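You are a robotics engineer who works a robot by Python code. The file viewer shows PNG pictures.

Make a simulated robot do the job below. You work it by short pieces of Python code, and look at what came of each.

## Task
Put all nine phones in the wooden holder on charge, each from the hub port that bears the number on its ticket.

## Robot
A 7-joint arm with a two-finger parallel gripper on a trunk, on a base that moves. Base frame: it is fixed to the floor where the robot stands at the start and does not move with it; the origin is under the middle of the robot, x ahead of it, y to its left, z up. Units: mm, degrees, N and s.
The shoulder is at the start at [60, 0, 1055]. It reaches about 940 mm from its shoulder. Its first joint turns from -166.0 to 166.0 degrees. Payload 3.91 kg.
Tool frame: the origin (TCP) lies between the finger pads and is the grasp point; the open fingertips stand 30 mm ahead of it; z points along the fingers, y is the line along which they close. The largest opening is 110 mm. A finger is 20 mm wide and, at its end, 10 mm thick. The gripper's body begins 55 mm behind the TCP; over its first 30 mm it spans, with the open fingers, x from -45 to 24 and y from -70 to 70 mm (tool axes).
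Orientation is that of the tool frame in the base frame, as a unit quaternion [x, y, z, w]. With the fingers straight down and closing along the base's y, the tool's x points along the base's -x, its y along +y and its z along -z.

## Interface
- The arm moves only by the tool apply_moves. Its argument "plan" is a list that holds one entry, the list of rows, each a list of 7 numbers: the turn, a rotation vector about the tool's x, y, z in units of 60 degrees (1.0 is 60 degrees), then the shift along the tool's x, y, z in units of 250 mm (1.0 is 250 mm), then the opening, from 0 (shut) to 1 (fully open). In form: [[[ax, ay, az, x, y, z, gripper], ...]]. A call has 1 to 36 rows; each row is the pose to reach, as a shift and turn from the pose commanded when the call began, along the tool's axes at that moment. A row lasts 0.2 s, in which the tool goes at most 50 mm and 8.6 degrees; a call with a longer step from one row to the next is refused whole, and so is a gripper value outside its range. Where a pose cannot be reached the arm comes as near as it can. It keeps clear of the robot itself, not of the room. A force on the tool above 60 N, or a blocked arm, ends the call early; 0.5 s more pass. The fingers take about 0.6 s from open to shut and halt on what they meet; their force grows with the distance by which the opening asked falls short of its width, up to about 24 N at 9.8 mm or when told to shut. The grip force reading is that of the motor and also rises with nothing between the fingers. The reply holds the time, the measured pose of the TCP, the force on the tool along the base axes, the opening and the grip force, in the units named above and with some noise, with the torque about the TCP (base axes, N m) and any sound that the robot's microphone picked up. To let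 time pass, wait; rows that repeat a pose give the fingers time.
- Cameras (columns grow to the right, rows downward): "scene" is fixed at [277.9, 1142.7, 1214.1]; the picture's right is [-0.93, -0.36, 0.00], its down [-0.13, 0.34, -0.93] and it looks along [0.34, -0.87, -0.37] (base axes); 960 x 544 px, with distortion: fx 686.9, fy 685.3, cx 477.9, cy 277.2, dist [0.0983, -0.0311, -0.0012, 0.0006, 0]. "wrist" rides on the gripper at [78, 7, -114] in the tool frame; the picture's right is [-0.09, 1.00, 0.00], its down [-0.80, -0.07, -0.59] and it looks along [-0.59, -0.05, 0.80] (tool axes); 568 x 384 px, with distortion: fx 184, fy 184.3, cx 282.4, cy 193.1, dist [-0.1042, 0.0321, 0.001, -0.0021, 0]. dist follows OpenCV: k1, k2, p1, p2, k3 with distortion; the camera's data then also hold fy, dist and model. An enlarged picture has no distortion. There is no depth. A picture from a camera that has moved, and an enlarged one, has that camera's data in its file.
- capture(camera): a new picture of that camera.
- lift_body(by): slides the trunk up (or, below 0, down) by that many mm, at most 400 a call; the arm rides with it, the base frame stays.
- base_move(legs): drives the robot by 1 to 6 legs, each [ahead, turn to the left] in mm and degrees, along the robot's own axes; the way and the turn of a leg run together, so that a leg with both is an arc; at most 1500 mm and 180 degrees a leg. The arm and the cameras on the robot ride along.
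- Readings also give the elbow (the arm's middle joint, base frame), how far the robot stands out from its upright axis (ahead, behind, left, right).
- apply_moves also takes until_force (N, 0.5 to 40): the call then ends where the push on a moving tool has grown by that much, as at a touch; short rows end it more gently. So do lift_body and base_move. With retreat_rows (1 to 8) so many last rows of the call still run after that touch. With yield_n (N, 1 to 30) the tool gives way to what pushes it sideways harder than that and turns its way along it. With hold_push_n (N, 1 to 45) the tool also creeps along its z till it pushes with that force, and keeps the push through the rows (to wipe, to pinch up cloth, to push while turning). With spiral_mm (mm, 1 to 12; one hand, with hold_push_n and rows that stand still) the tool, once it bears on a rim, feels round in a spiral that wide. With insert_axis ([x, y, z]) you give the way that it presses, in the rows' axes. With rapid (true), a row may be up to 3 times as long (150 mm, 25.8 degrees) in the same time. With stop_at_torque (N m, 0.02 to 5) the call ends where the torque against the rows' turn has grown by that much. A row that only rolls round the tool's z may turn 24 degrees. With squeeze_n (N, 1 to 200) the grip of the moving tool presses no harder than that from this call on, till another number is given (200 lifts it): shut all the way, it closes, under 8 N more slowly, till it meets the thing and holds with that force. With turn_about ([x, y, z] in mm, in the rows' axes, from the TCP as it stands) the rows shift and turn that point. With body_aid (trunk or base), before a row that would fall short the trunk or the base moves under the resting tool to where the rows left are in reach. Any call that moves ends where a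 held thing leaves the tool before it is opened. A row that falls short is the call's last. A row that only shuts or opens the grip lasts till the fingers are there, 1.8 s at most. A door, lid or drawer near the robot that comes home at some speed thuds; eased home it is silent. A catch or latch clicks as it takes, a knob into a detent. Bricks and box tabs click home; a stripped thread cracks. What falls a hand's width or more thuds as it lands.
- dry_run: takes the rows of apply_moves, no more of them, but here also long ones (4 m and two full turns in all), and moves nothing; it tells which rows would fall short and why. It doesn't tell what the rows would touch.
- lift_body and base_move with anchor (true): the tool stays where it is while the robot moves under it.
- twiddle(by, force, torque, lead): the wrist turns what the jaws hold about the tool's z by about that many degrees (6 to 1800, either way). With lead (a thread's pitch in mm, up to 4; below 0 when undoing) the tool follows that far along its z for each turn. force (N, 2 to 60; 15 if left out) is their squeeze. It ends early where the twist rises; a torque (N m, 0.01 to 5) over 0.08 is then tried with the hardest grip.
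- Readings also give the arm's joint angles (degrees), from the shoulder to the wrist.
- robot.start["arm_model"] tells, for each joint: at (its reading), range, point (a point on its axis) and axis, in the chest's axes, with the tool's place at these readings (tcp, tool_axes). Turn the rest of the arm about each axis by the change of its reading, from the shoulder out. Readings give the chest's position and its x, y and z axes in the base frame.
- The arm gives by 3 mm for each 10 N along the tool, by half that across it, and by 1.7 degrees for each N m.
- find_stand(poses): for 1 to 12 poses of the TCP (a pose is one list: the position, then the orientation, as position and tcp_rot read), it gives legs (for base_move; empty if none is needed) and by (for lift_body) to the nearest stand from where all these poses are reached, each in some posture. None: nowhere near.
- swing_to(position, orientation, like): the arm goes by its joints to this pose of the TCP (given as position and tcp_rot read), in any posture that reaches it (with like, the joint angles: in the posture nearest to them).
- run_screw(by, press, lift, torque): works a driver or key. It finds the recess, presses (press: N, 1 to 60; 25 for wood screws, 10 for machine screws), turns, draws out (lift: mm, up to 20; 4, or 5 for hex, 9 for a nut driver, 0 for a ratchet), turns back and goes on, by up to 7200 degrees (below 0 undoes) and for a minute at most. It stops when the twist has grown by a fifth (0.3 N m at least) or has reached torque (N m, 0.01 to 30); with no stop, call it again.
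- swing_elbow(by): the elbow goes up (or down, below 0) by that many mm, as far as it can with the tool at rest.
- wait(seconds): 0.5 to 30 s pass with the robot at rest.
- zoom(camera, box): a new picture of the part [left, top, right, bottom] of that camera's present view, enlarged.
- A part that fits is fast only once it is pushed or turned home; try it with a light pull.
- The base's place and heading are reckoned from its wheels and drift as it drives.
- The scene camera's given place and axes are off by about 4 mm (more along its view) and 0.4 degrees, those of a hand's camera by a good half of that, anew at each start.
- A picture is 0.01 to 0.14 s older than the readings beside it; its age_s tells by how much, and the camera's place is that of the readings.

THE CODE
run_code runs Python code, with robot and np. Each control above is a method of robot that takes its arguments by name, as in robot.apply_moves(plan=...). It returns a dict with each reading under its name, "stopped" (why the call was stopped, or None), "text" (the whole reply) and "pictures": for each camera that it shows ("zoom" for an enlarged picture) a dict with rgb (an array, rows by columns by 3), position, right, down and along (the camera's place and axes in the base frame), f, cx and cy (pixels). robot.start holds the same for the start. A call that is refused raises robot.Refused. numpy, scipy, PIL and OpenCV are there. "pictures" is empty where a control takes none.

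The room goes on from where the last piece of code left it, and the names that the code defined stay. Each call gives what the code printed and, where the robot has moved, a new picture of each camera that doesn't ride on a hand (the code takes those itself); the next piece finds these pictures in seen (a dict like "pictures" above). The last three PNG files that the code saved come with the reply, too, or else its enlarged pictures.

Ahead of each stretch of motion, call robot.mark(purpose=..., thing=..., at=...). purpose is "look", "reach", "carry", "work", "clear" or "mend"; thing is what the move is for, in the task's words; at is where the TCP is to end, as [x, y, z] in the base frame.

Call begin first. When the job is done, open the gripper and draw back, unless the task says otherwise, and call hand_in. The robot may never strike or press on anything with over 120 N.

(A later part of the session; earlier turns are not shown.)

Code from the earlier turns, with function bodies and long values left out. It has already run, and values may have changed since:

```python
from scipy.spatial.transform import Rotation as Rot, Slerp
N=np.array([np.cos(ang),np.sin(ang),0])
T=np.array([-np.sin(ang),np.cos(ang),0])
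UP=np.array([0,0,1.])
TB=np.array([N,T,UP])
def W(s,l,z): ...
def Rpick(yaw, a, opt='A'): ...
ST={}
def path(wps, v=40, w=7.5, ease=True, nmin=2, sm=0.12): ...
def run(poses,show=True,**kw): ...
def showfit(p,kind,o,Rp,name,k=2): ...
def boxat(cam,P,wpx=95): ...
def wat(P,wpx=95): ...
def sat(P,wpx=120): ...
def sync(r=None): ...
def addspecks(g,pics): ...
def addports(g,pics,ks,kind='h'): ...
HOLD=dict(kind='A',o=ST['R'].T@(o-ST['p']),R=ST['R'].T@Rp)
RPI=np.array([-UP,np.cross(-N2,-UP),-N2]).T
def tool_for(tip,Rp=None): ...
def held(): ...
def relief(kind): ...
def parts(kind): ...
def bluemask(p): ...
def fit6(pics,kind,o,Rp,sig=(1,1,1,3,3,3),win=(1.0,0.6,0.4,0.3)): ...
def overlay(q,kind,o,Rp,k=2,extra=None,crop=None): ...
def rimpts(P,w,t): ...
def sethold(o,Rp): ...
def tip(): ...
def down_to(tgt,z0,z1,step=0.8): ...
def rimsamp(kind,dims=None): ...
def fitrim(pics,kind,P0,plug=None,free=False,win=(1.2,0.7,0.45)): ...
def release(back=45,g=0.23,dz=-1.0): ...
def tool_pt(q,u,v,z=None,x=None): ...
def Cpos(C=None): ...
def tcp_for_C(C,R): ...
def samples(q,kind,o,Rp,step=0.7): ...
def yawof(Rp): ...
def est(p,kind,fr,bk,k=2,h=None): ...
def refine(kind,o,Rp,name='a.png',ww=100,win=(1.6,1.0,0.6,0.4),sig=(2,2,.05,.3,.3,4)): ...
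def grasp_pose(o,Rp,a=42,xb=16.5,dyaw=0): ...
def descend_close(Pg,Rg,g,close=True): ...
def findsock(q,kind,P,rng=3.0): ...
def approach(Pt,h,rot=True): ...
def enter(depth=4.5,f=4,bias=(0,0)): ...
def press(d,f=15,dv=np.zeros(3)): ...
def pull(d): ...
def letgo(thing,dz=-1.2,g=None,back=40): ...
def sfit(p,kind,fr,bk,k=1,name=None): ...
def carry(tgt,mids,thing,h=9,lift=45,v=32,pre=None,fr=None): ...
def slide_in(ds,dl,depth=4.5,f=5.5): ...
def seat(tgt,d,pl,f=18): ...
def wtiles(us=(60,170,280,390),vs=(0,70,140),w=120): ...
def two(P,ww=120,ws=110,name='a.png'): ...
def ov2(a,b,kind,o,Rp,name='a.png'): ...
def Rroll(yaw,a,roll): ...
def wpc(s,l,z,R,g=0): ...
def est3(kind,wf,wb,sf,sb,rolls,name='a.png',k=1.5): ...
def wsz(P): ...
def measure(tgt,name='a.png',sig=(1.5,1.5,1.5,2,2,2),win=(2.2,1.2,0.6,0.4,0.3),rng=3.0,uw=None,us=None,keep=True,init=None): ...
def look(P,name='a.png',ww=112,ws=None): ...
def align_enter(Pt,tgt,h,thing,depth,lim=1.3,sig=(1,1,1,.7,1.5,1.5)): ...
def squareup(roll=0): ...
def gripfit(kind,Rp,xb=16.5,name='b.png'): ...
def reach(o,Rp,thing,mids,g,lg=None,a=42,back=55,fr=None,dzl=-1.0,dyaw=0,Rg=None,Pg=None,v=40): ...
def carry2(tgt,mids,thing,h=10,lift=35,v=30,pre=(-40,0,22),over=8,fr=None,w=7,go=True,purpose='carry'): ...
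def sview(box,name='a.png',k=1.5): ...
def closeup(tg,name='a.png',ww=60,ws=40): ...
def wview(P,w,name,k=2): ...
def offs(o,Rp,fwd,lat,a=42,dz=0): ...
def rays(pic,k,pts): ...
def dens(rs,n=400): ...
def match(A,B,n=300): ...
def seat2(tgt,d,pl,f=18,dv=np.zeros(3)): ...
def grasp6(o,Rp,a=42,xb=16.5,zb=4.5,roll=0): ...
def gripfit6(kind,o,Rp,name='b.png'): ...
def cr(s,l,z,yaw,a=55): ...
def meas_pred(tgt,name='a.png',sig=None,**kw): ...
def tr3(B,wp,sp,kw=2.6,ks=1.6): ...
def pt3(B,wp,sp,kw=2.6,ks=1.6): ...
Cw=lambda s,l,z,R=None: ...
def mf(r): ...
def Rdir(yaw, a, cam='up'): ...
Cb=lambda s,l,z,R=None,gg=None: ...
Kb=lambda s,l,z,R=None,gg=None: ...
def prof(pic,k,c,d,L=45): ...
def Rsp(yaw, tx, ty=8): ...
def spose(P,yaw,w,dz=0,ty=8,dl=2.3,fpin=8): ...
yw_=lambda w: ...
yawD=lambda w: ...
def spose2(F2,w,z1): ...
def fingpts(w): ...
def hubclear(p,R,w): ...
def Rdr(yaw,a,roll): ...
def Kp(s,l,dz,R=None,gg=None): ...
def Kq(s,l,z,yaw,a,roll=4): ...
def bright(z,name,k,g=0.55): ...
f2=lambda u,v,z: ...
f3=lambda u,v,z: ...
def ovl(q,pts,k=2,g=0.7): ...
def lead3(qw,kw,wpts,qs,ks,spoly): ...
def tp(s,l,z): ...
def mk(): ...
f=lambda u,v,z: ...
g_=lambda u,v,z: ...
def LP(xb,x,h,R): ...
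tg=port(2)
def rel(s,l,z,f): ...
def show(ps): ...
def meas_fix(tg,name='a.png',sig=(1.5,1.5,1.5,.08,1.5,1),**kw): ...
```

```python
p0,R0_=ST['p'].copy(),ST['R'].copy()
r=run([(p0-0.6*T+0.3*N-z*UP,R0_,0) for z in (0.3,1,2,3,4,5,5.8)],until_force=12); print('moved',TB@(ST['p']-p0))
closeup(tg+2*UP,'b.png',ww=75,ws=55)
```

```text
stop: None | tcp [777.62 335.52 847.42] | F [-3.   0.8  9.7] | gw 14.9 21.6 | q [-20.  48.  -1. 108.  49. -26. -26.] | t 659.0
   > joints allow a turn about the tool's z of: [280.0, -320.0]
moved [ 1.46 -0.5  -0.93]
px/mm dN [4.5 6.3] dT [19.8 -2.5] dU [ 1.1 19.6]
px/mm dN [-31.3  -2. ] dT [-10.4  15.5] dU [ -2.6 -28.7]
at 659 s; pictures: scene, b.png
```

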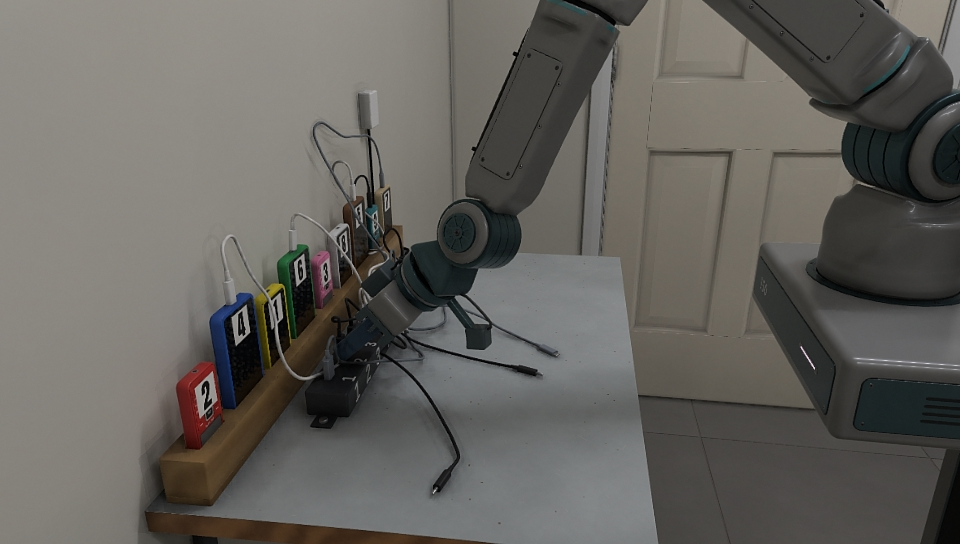

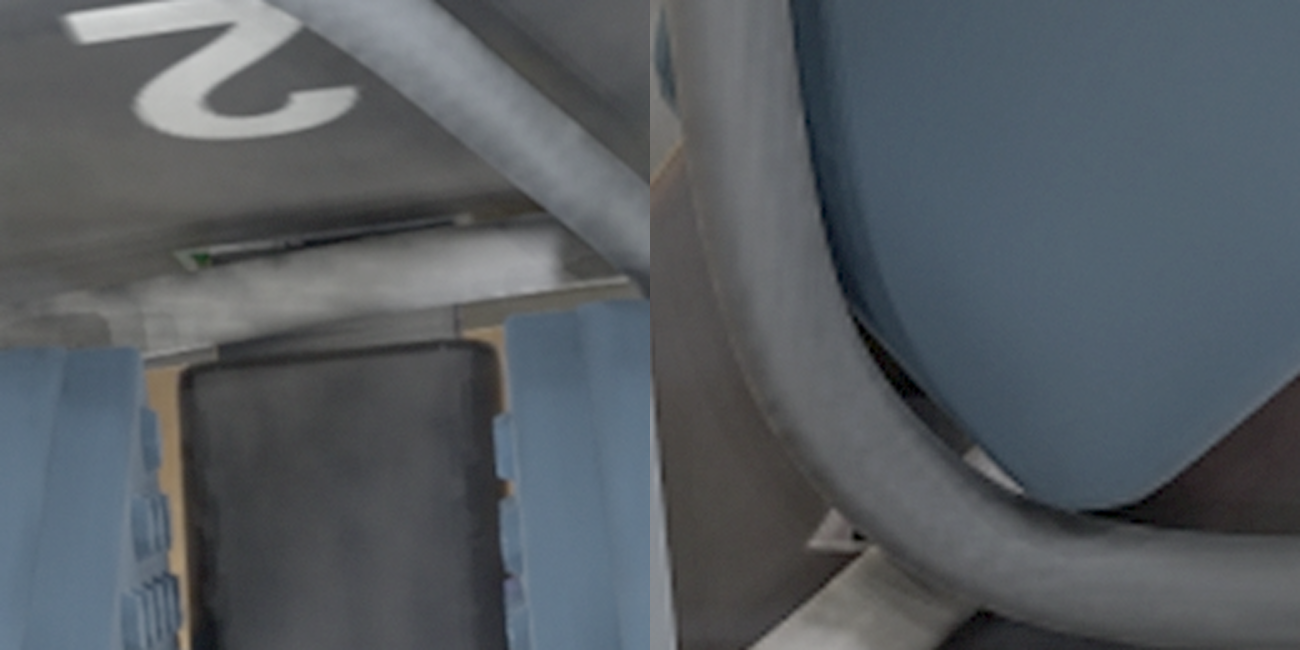

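```python
keepH=dict(o=HOLD['o'].copy(),R=HOLD['R'].copy())
print('hand-plug roll now assumed',np.degrees(np.arcsin(HOLD['R'][1,2])))
Pt=meas_fix(tg,'a.png',sig=(1,1,1,3,1,1),keep=False)
bright(sat(tg+12*UP,75),'b.png',1.4,0.6)
print(ST['r']['wrist_torque'],TB@np.array(ST['r']['wrist_torque']))
```

```text
hand-plug roll now assumed -8.959168030510574
code46:12: RuntimeWarning: invalid value encountered in divide
  g=np.arange(-1.5,1.51,0.15); U=u+np.array(np.meshgrid(g,g)).reshape(2,-1).T; s=score(U); wgt=np.clip(s-s.max()*0.93,0,None); u=(U*wgt[:,None]).sum(0)/wgt.sum()
fit [-0.03 -0.2  -0.06 10.15  3.34 -0.02] [90, 96] | sock [803.52 331.4  812.46] shift [-0.  0.  0.] cam [-0.  0.  0.] scores 6 0
tip-socket [ 3.24  0.03 -2.73] ang [ -0.12  -4.18 -10.17]
[0.03, -0.17, 0.08] [-0.01 -0.17  0.08]
at 659 s; pictures: a.png, b.png
```

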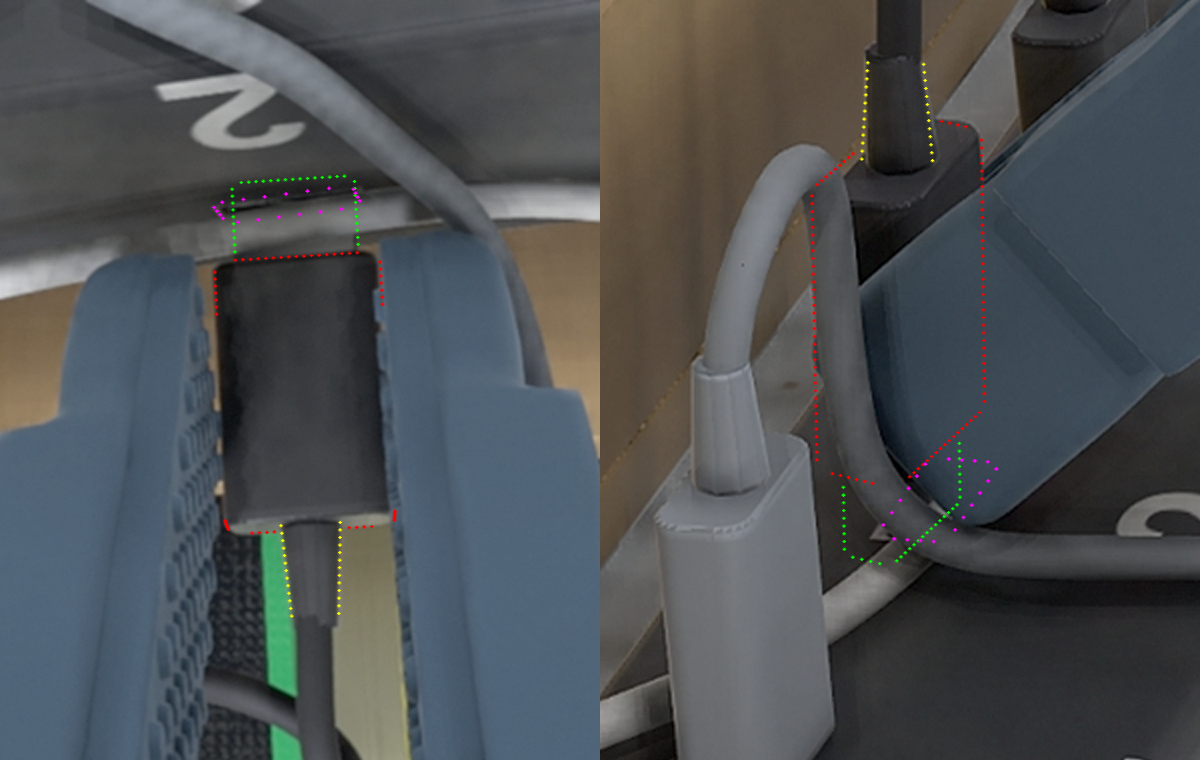

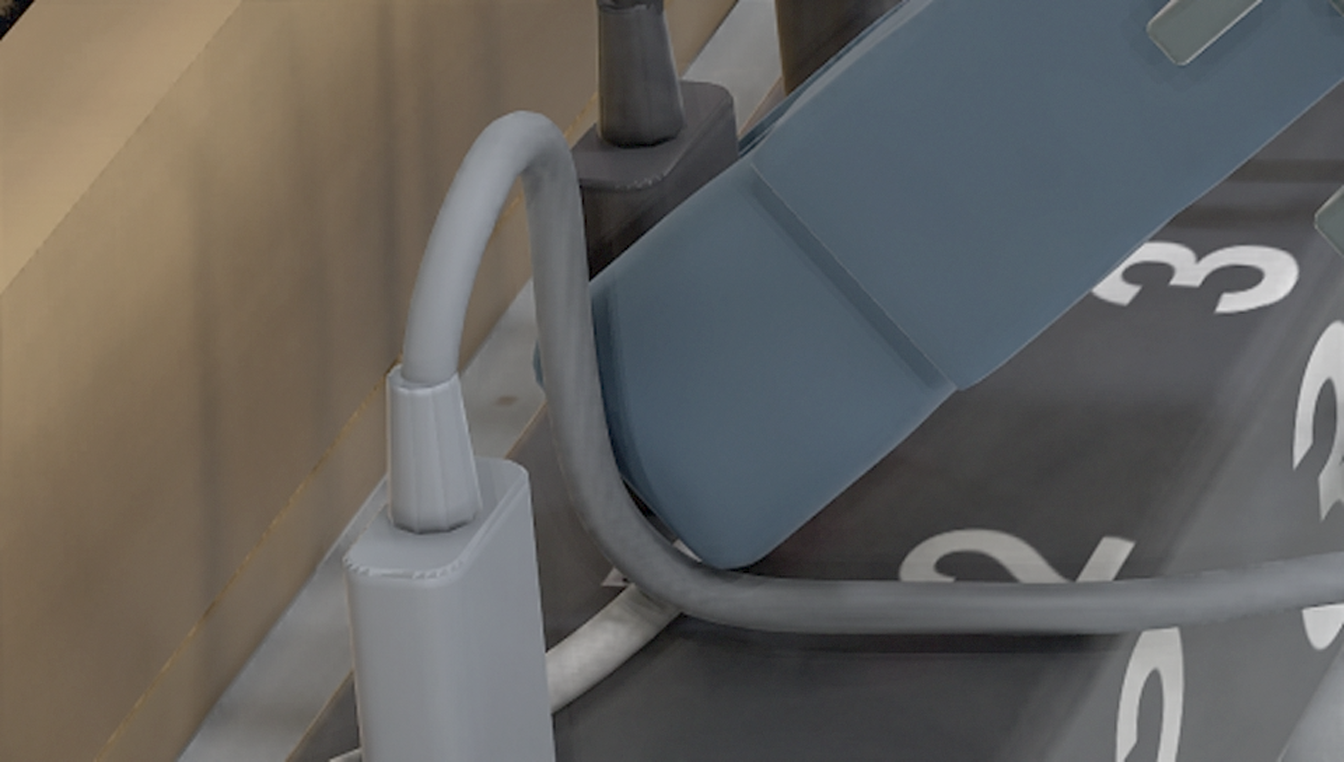

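```python
p0,R0_=ST['p'].copy(),ST['R'].copy(); tpv=tip()
ps=[]
for u,dz in [(0,0.0),(0.3,0.3),(0.7,0.3),(1,0.2),(1,0.0)]:
    Rz=Rot.from_rotvec(np.radians(8.7*u)*UP).as_matrix(); ps.append((tpv+Rz@(p0-tpv)+dz*UP-0.6*N,Rz@R0_,0))
r=run(ps); print(TB@np.array(r['wrist_torque']))
squareup(); print(np.degrees(Rot.from_matrix(held()[1]@RPI.T).as_rotvec())@TB.T)
closeup(tg+2*UP,'b.png',ww=75,ws=55)
```

```text
stop: None | tcp [776.21 330.9  847.24] | F [0.13 1.   8.4 ] | gw 14.9 21.5 | q [-12.  47.   5. 110.  33. -27. -22.] | t 660.1
   > joints allow a turn about the tool's z of: [290.0, -310.0]
[ 0.02 -0.26  0.  ]
[ 0.12 -0.7  -0.46]
px/mm dN [1.5 6.6] dT [20.1 -1.6] dU [ 1.2 19.5]
px/mm dN [-31.3  -2. ] dT [-10.4  15.5] dU [ -2.6 -28.7]
at 660 s; pictures: scene, b.png
```

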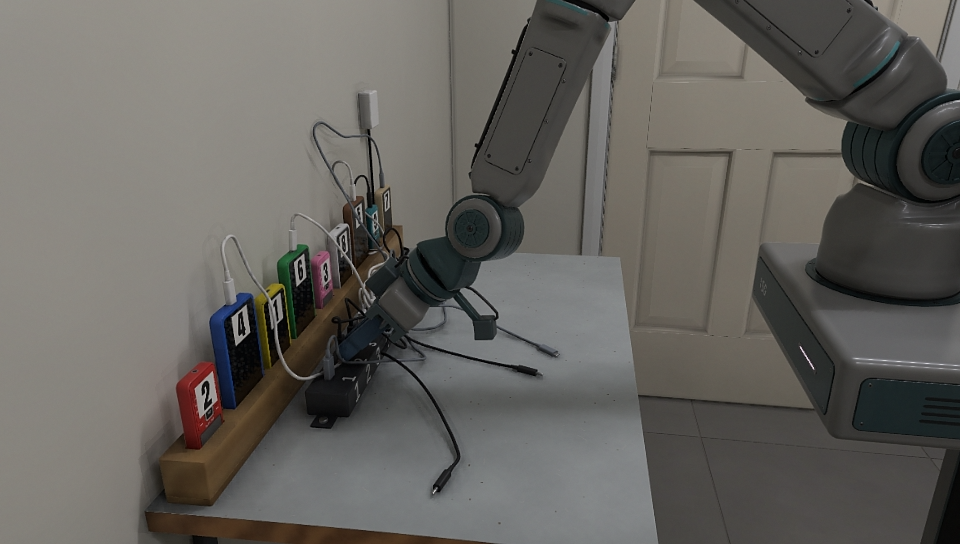

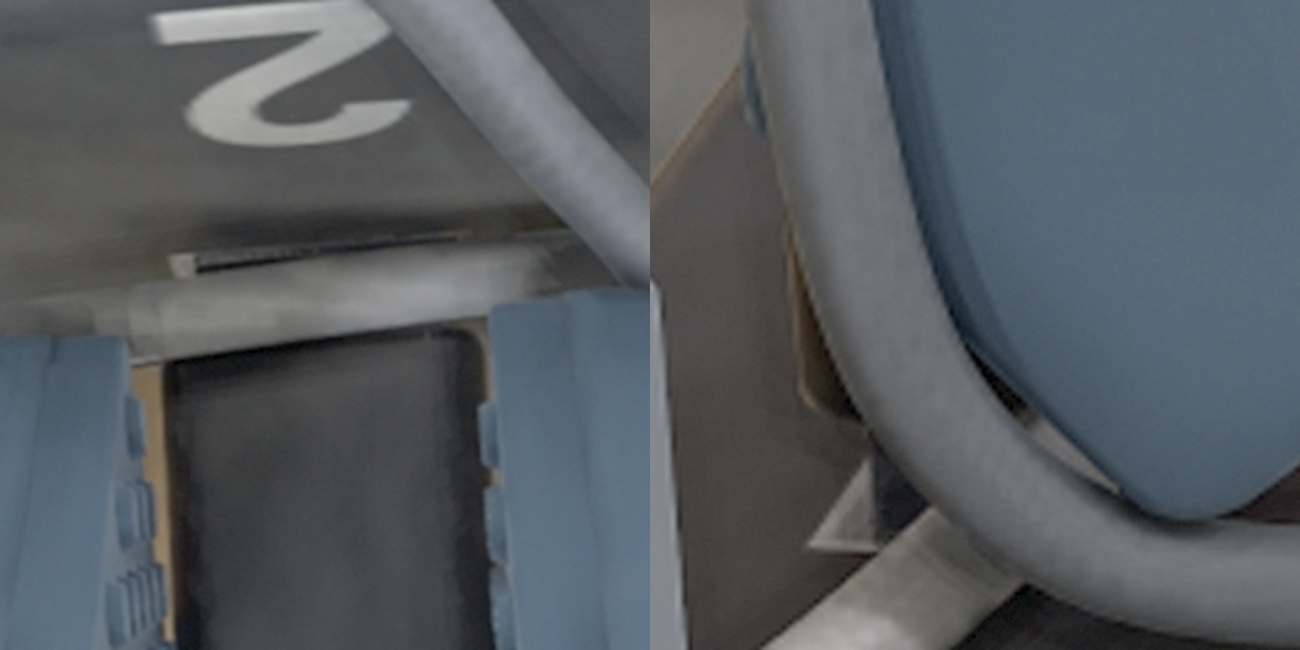

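```python
p0,R0_=ST['p'].copy(),ST['R'].copy(); o_w,R_w=held()
robot.mark(purpose='mend',thing='USB plug in port 2, gripped higher to clear the leads',at=(p0+6*UP+2*N).tolist())
r=run([(p0+2.5*UP,R0_,0),(p0+3.8*UP,R0_,0)]); print(TB@(ST['p']-p0))
p1=ST['p'].copy()
r=run([(p1,R0_,0.2),(p1+3*UP+1*N,R0_,0.2),(p1+6*UP+2*N,R0_,0.2)]); print(TB@(ST['p']-p0))
look(tg+12*UP,'a.png'); closeup(tg+2*UP,'b.png',ww=75,ws=55)
```

```text
stop: None | tcp [776.44 331.79 845.98] | F [1.65 2.69 2.  ] | gw 14.9 21.8 | q [-12.  47.   5. 110.  34. -26. -23.] | t 660.6
   > joints allow a turn about the tool's z of: [290.0, -310.0]
[ 0.23  0.89 -1.26]
stop: None | tcp [778.45 329.61 852.56] | F [-0.18  0.56 -0.2 ] | gw 22.1 0.0 | q [-12.  46.   4. 110.  34. -25. -23.] | t 661.5
   > joints allow a turn about the tool's z of: [290.0, -310.0]
[ 2.24 -1.29  5.32]
px/mm dN [1.4 7.4] dT [20.2 -1.7] dU [ 1.2 19.4]
px/mm dN [-31.3  -2. ] dT [-10.4  15.5] dU [ -2.6 -28.7]
at 662 s; pictures: scene, a.png, b.png
```

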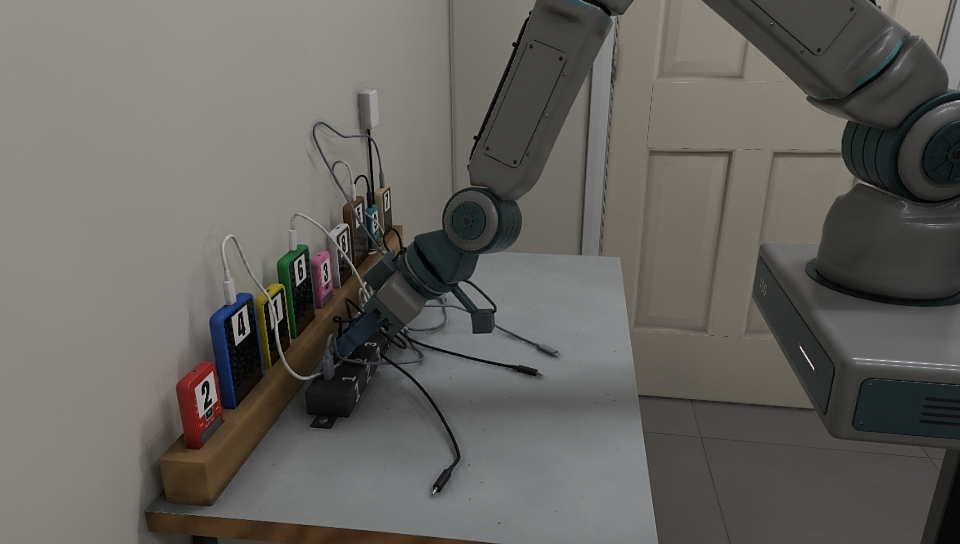

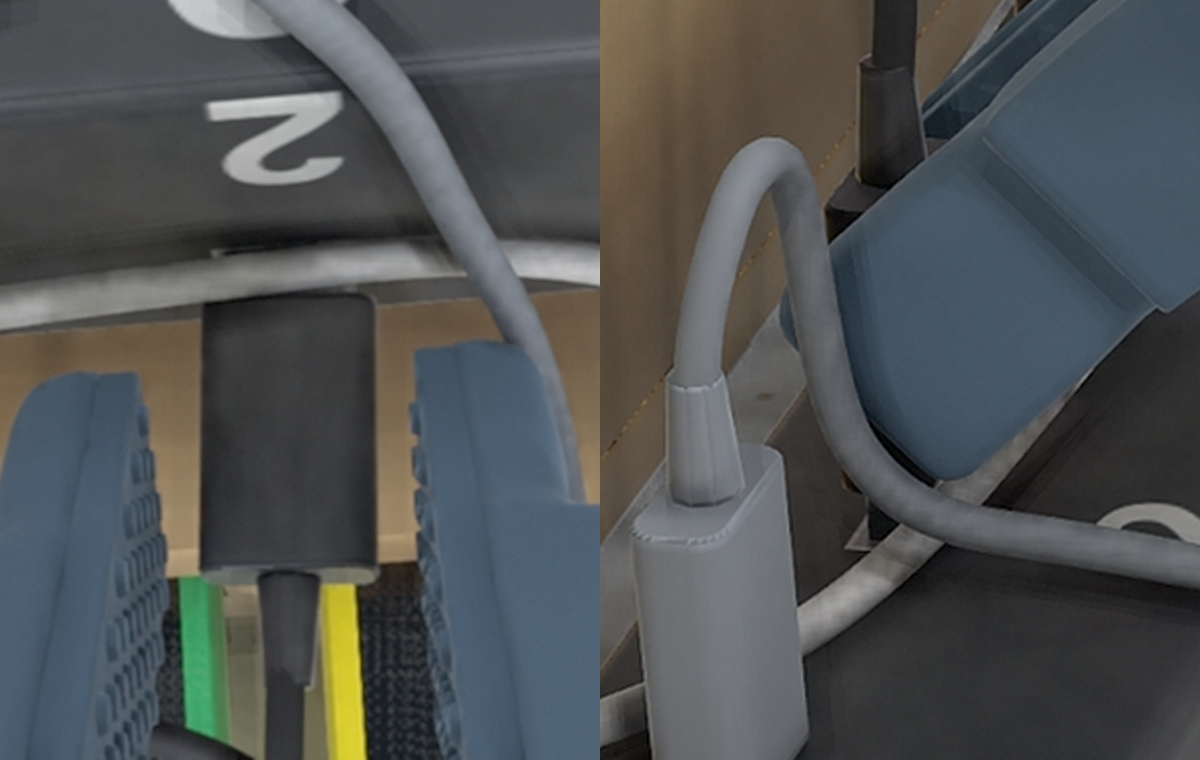

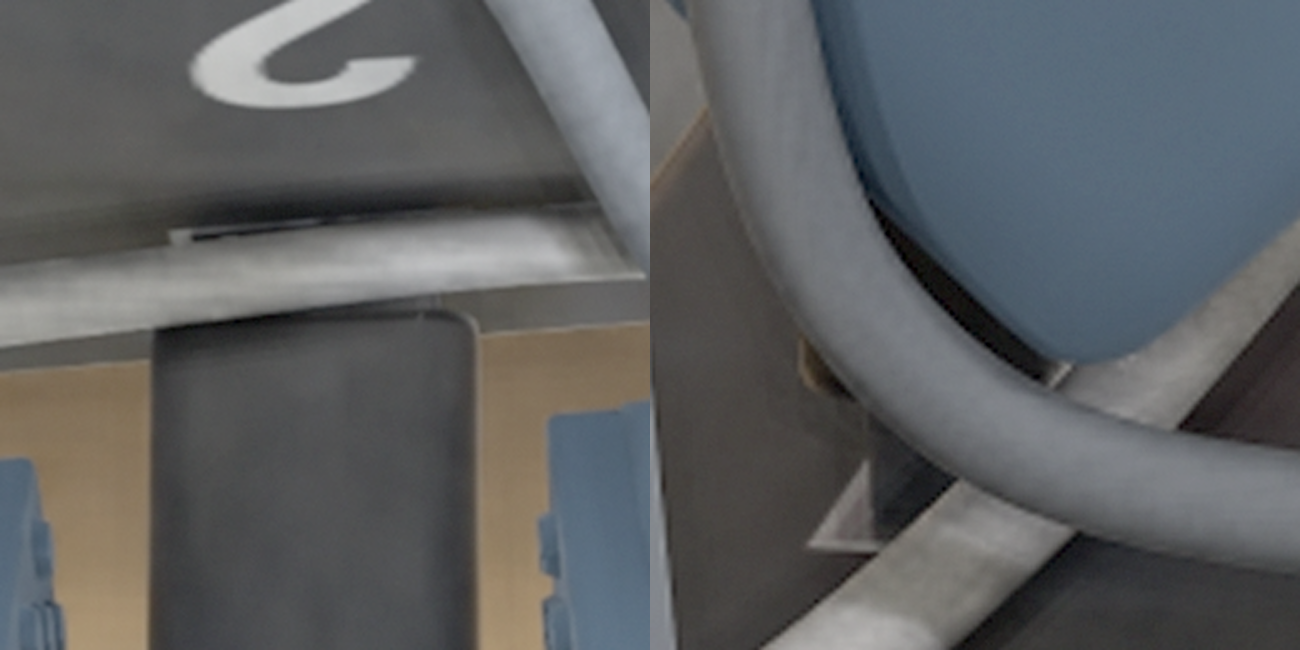

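```python
r=run([(ST['p'],ST['R'],0)]*2)
robot.mark(purpose='work',thing='USB plug of the long black cable, into port 2',at=(ST['p']-5.5*UP).tolist())
r=press(10,16)
closeup(tg+2*UP,'b.png',ww=75,ws=55)
```

```text
stop: None | tcp [778.49 329.77 852.44] | F [ 0.42 -0.41  0.2 ] | gw 15.3 23.9 | q [-12.  46.   4. 110.  34. -25. -23.] | t 662.3
   > mean force: [-0.29, 0.15, -0.19]
   > joints allow a turn about the tool's z of: [290.0, -310.0]
stop: None | tcp [779.12 330.15 849.14] | F [-2.44 -0.35 15.2 ] | gw 15.3 24.6 | q [-12.  47.   5. 110.  33. -27. -22.] | t 664.6
   > joints allow a turn about the tool's z of: [290.0, -310.0]
moved [ 0.63  0.38 -3.3 ]
px/mm dN [1.4 6.8] dT [20.5 -1.7] dU [ 1.2 19.8]
px/mm dN [-31.3  -2. ] dT [-10.4  15.5] dU [ -2.6 -28.7]
at 665 s; pictures: scene, b.png
```

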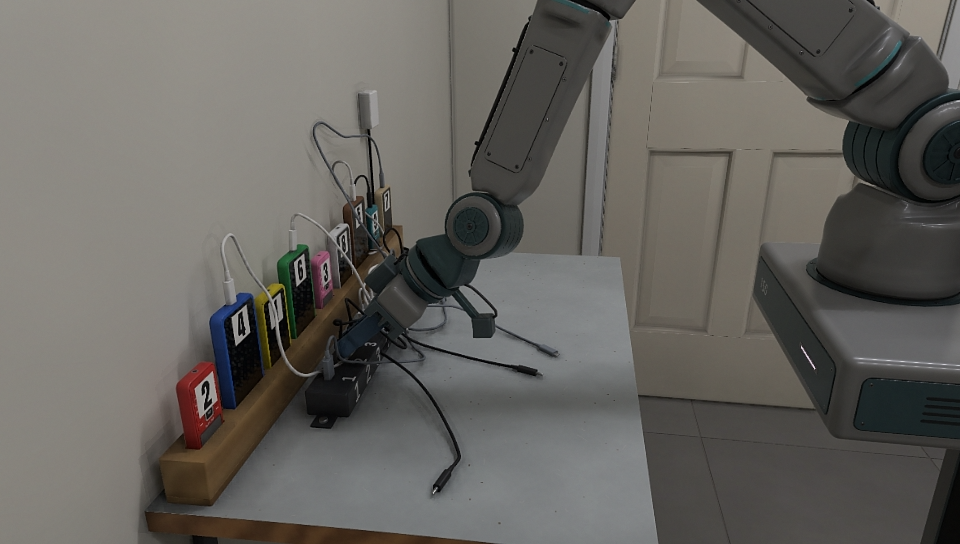

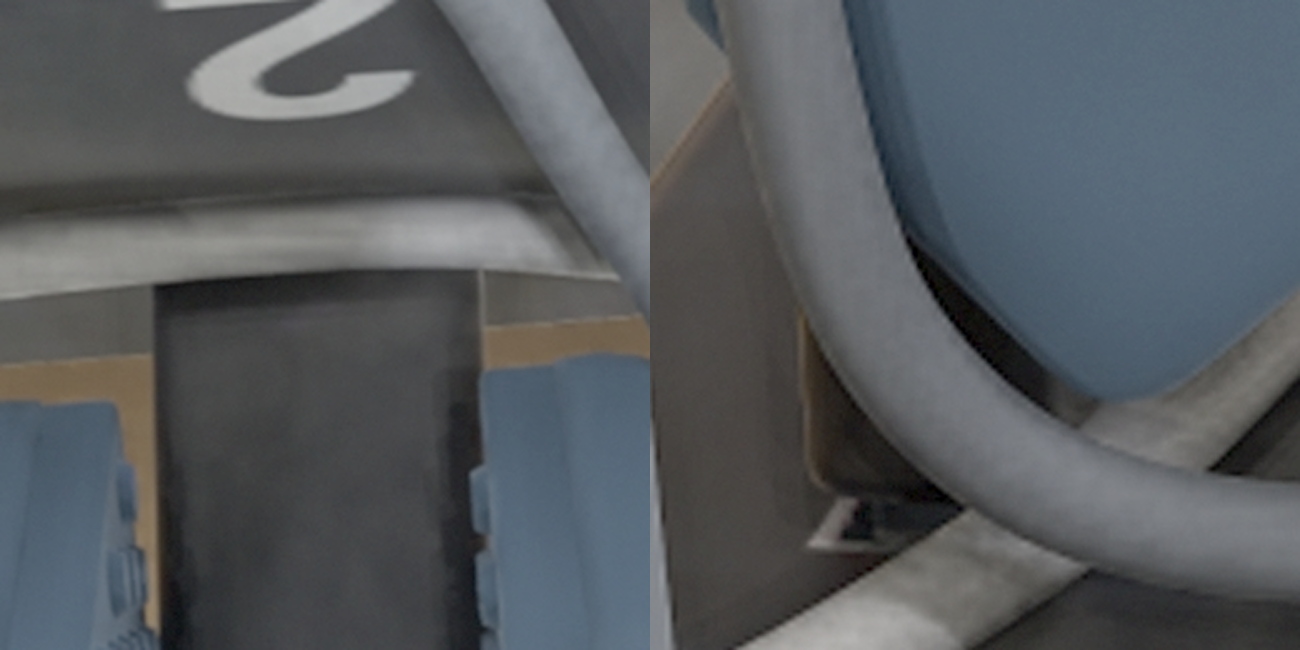

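```python
r=press(4,10,-0.4*N)
closeup(tg+2*UP,'b.png',ww=75,ws=55)
```

```text
stop: None | tcp [778.99 331.07 847.73] | F [-3.4   0.38 16.9 ] | gw 15.2 24.1 | q [-12.  47.   5. 110.  33. -27. -22.] | t 665.6
   > joints allow a turn about the tool's z of: [290.0, -310.0]
   > heard: snap
moved [-0.13  0.92 -1.4 ]
px/mm dN [1.5 6.6] dT [20.5 -1.7] dU [ 1.2 19.9]
px/mm dN [-31.3  -2. ] dT [-10.4  15.5] dU [ -2.6 -28.7]
at 666 s; pictures: scene, b.png
```

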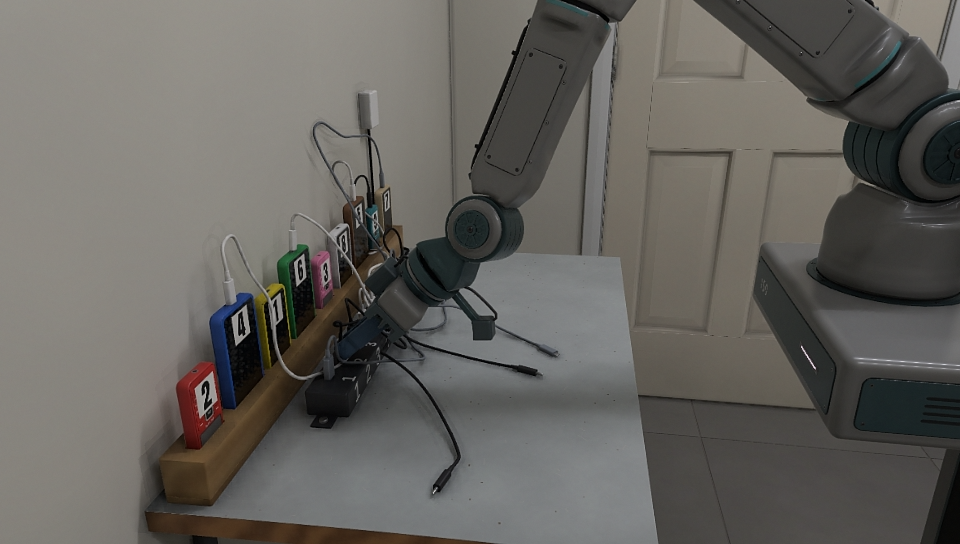

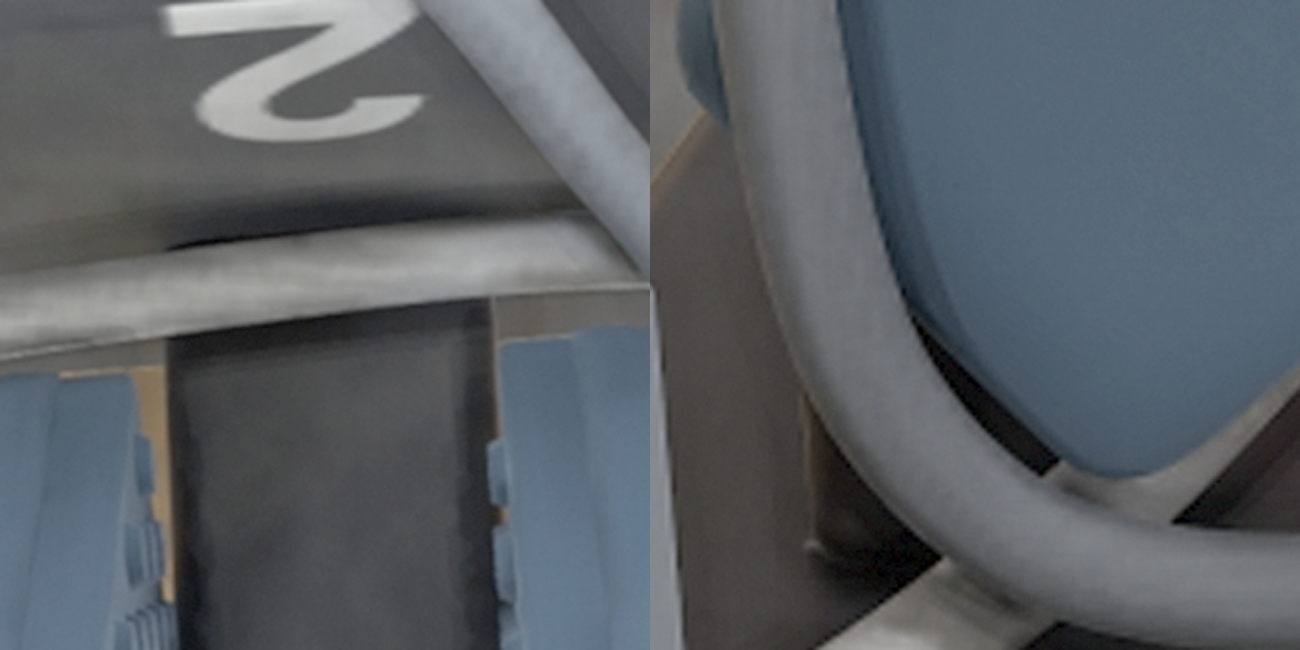

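```python
r=pull(10.4)
closeup(tg+2*UP,'b.png',ww=75,ws=55)
zs=bright(sat(W(720,130,800),190),'a.png',1.5,0.75)
```

```text
stop: None | tcp [779.12 331.8  846.94] | F [2.69 1.43 0.6 ] | gw 15.2 24.1 | q [-12.  47.   5. 110.  34. -26. -23.] | t 666.7
   > mean force: [2.32, 2.07, 0.59]
   > joints allow a turn about the tool's z of: [290.0, -310.0]
moved [ 0.13  0.73 -0.79]
px/mm dN [1.6 6.8] dT [20.5 -1.6] dU [ 1.2 19.8]
px/mm dN [-31.3  -2. ] dT [-10.4  15.5] dU [ -2.6 -28.7]
at 667 s; pictures: scene, b.png, a.png
```

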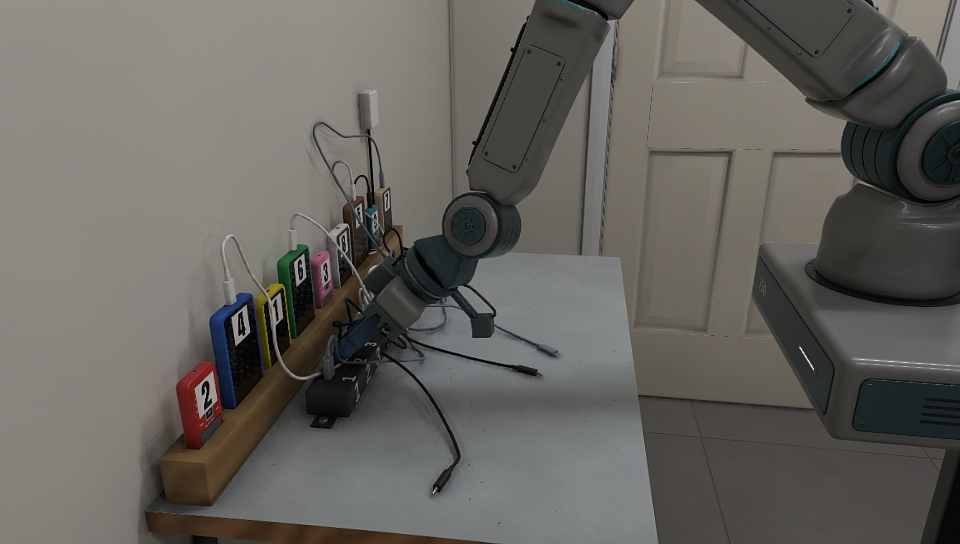

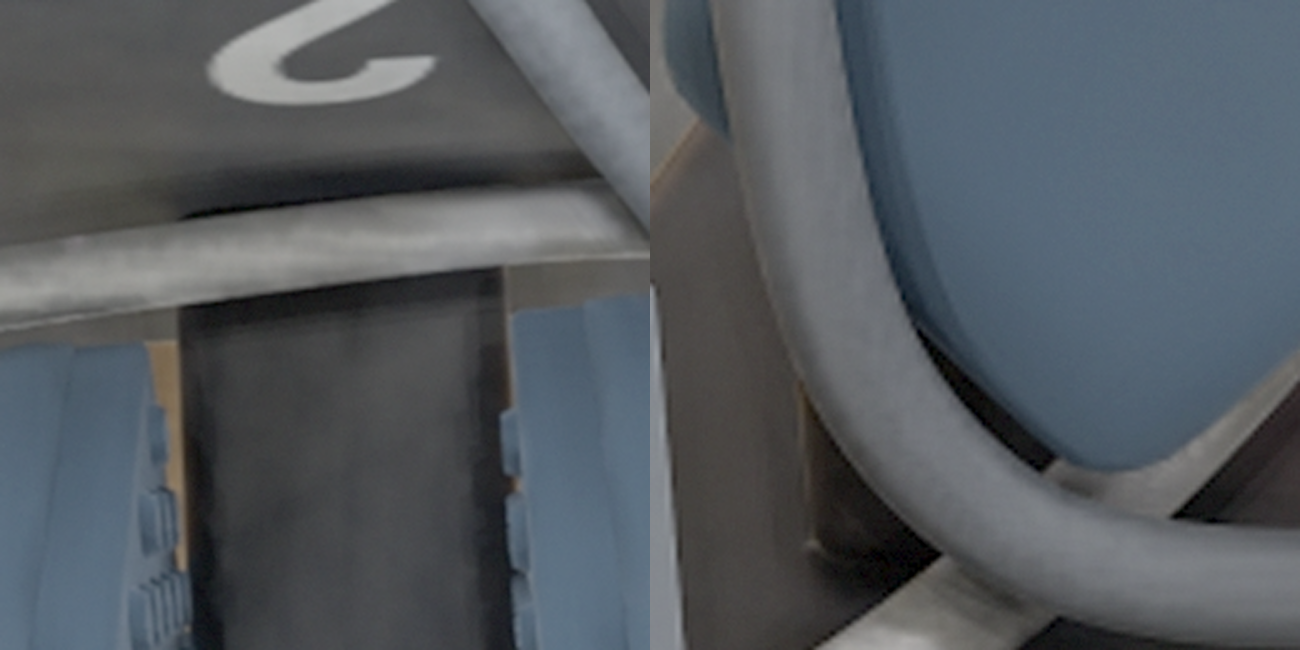

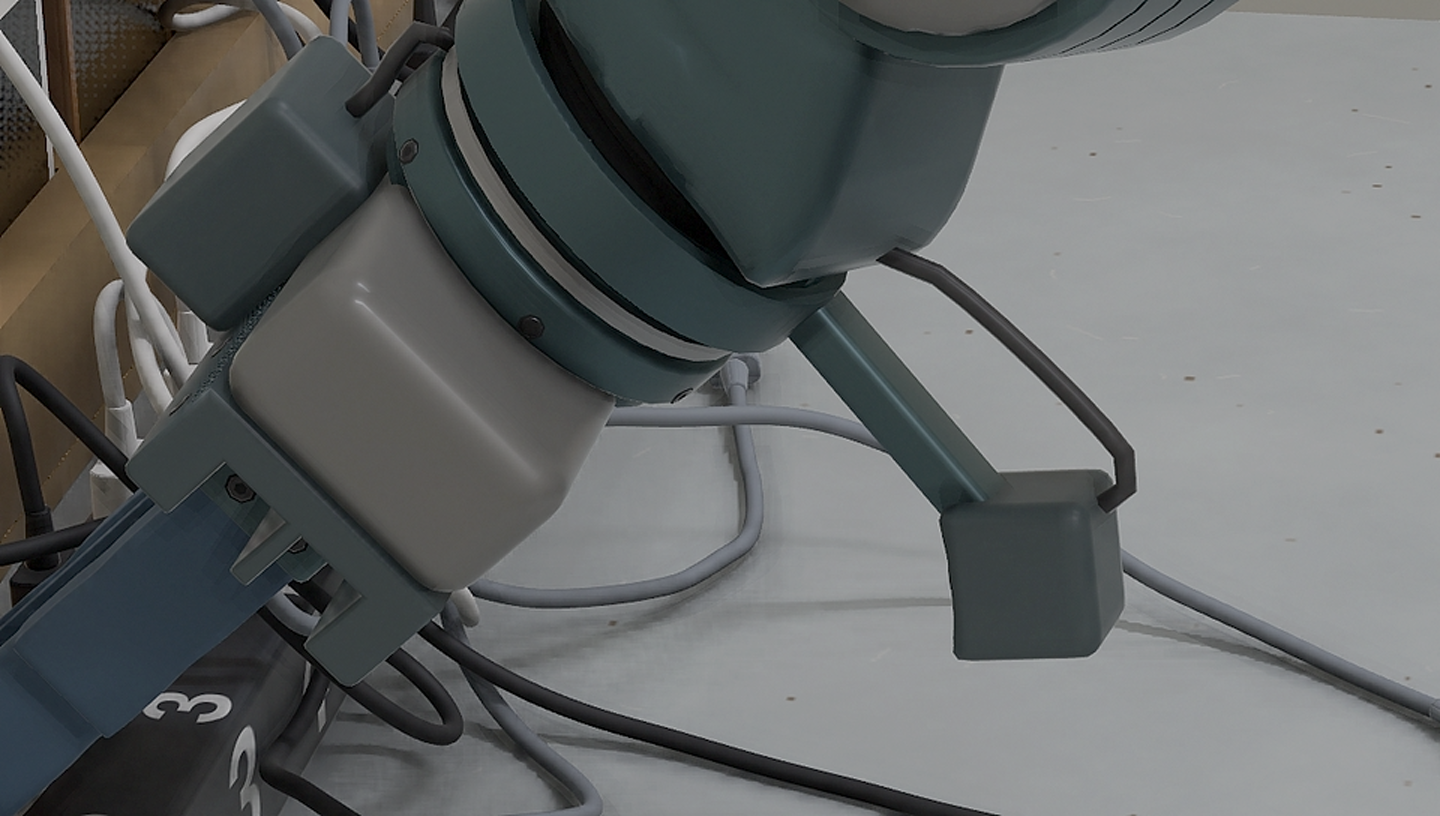

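```python
r=pull(2.2)
closeup(tg+2*UP,'b.png',ww=75,ws=55)
```

```text
stop: None | tcp [778.   330.07 848.09] | F [ 3.03  1.55 -1.6 ] | gw 15.2 23.8 | q [-12.  47.   4. 110.  34. -25. -23.] | t 667.8
   > mean force: [2.98, 2.37, -1.48]
   > joints allow a turn about the tool's z of: [290.0, -310.0]
moved [-1.11 -1.73  1.15]
px/mm dN [1.4 7. ] dT [20.3 -1.7] dU [ 1.2 19.6]
px/mm dN [-31.3  -2. ] dT [-10.4  15.5] dU [ -2.6 -28.7]
at 668 s; pictures: scene, b.png
```

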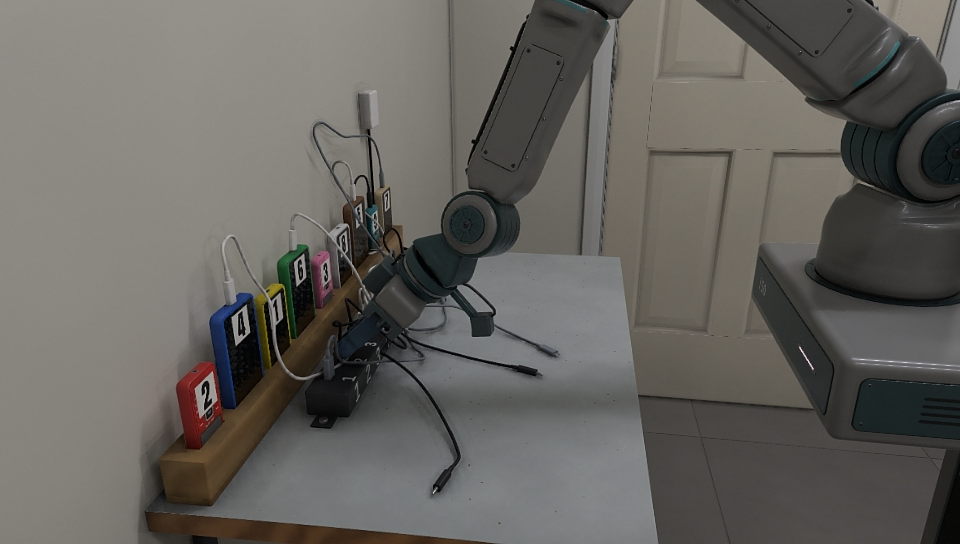

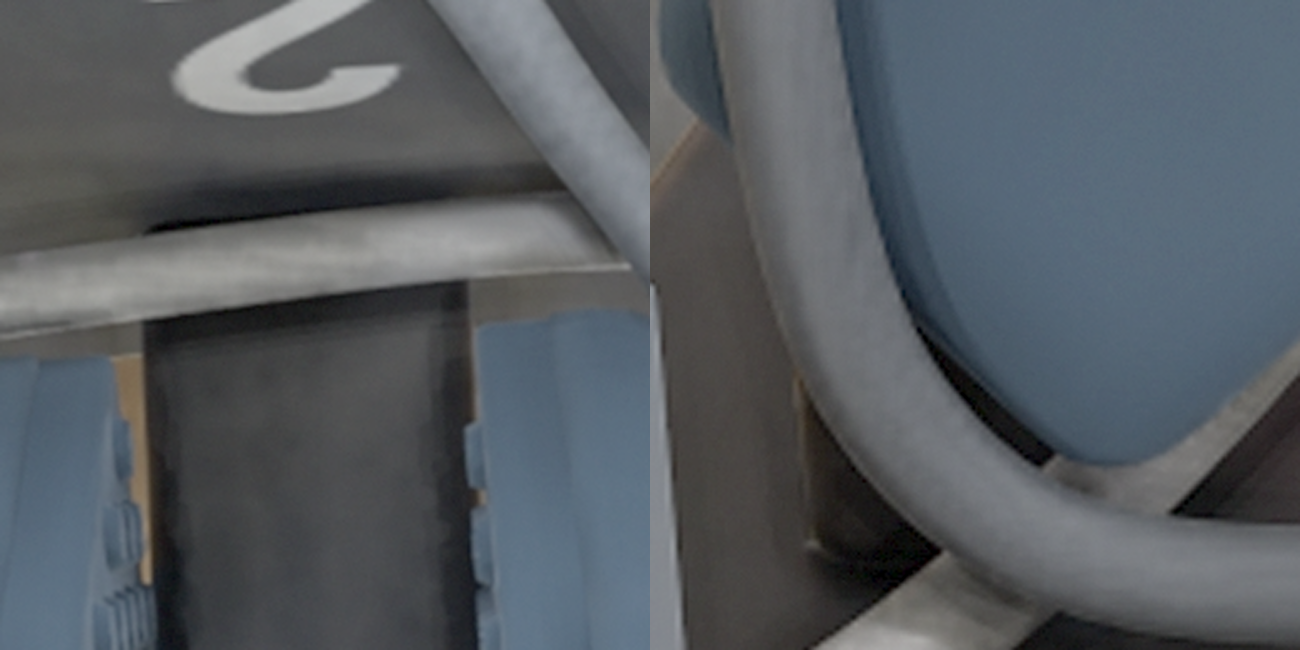

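```python
p0,R0_=ST['p'].copy(),ST['R'].copy(); pb=p0-60*R0_[:,2]+4*UP
Rm=Rdir(10,66,'under') if False else Slerp([0,1],Rot.from_matrix([R0_,Rpick(-100,55)]))(0.2).as_matrix()
robot.mark(purpose='clear',thing='USB plug in port 2',at=pb.tolist())
run([(p0+0.8*N+0.6*T-0.6*UP,R0_,0),(p0+0.8*N+0.6*T-0.6*UP,R0_,0.21)],show=False)
run(path([(pb,R0_,0.21),(W(712,265,918),Rm,0.24)],v=40))
B={}
B['w']=wview(W(770,250,835),200,'a.png',2.6)
B['s']=sview([290,230,500,390],'b.png',1.6)
B['s2']=sview([390,270,570,400],'c.png',1.4)
```

```text
stop: None | tcp [712.01 265.53 919.99] | F [ 1.05 -0.35 -0.5 ] | gw 25.9 0.1 | q [-20.  30. -13. 119.  33.  -0. -39.] | t 670.4
   > joints allow a turn about the tool's z of: [270.0, -330.0]
at 670 s; pictures: scene, a.png, b.png, c.png
```

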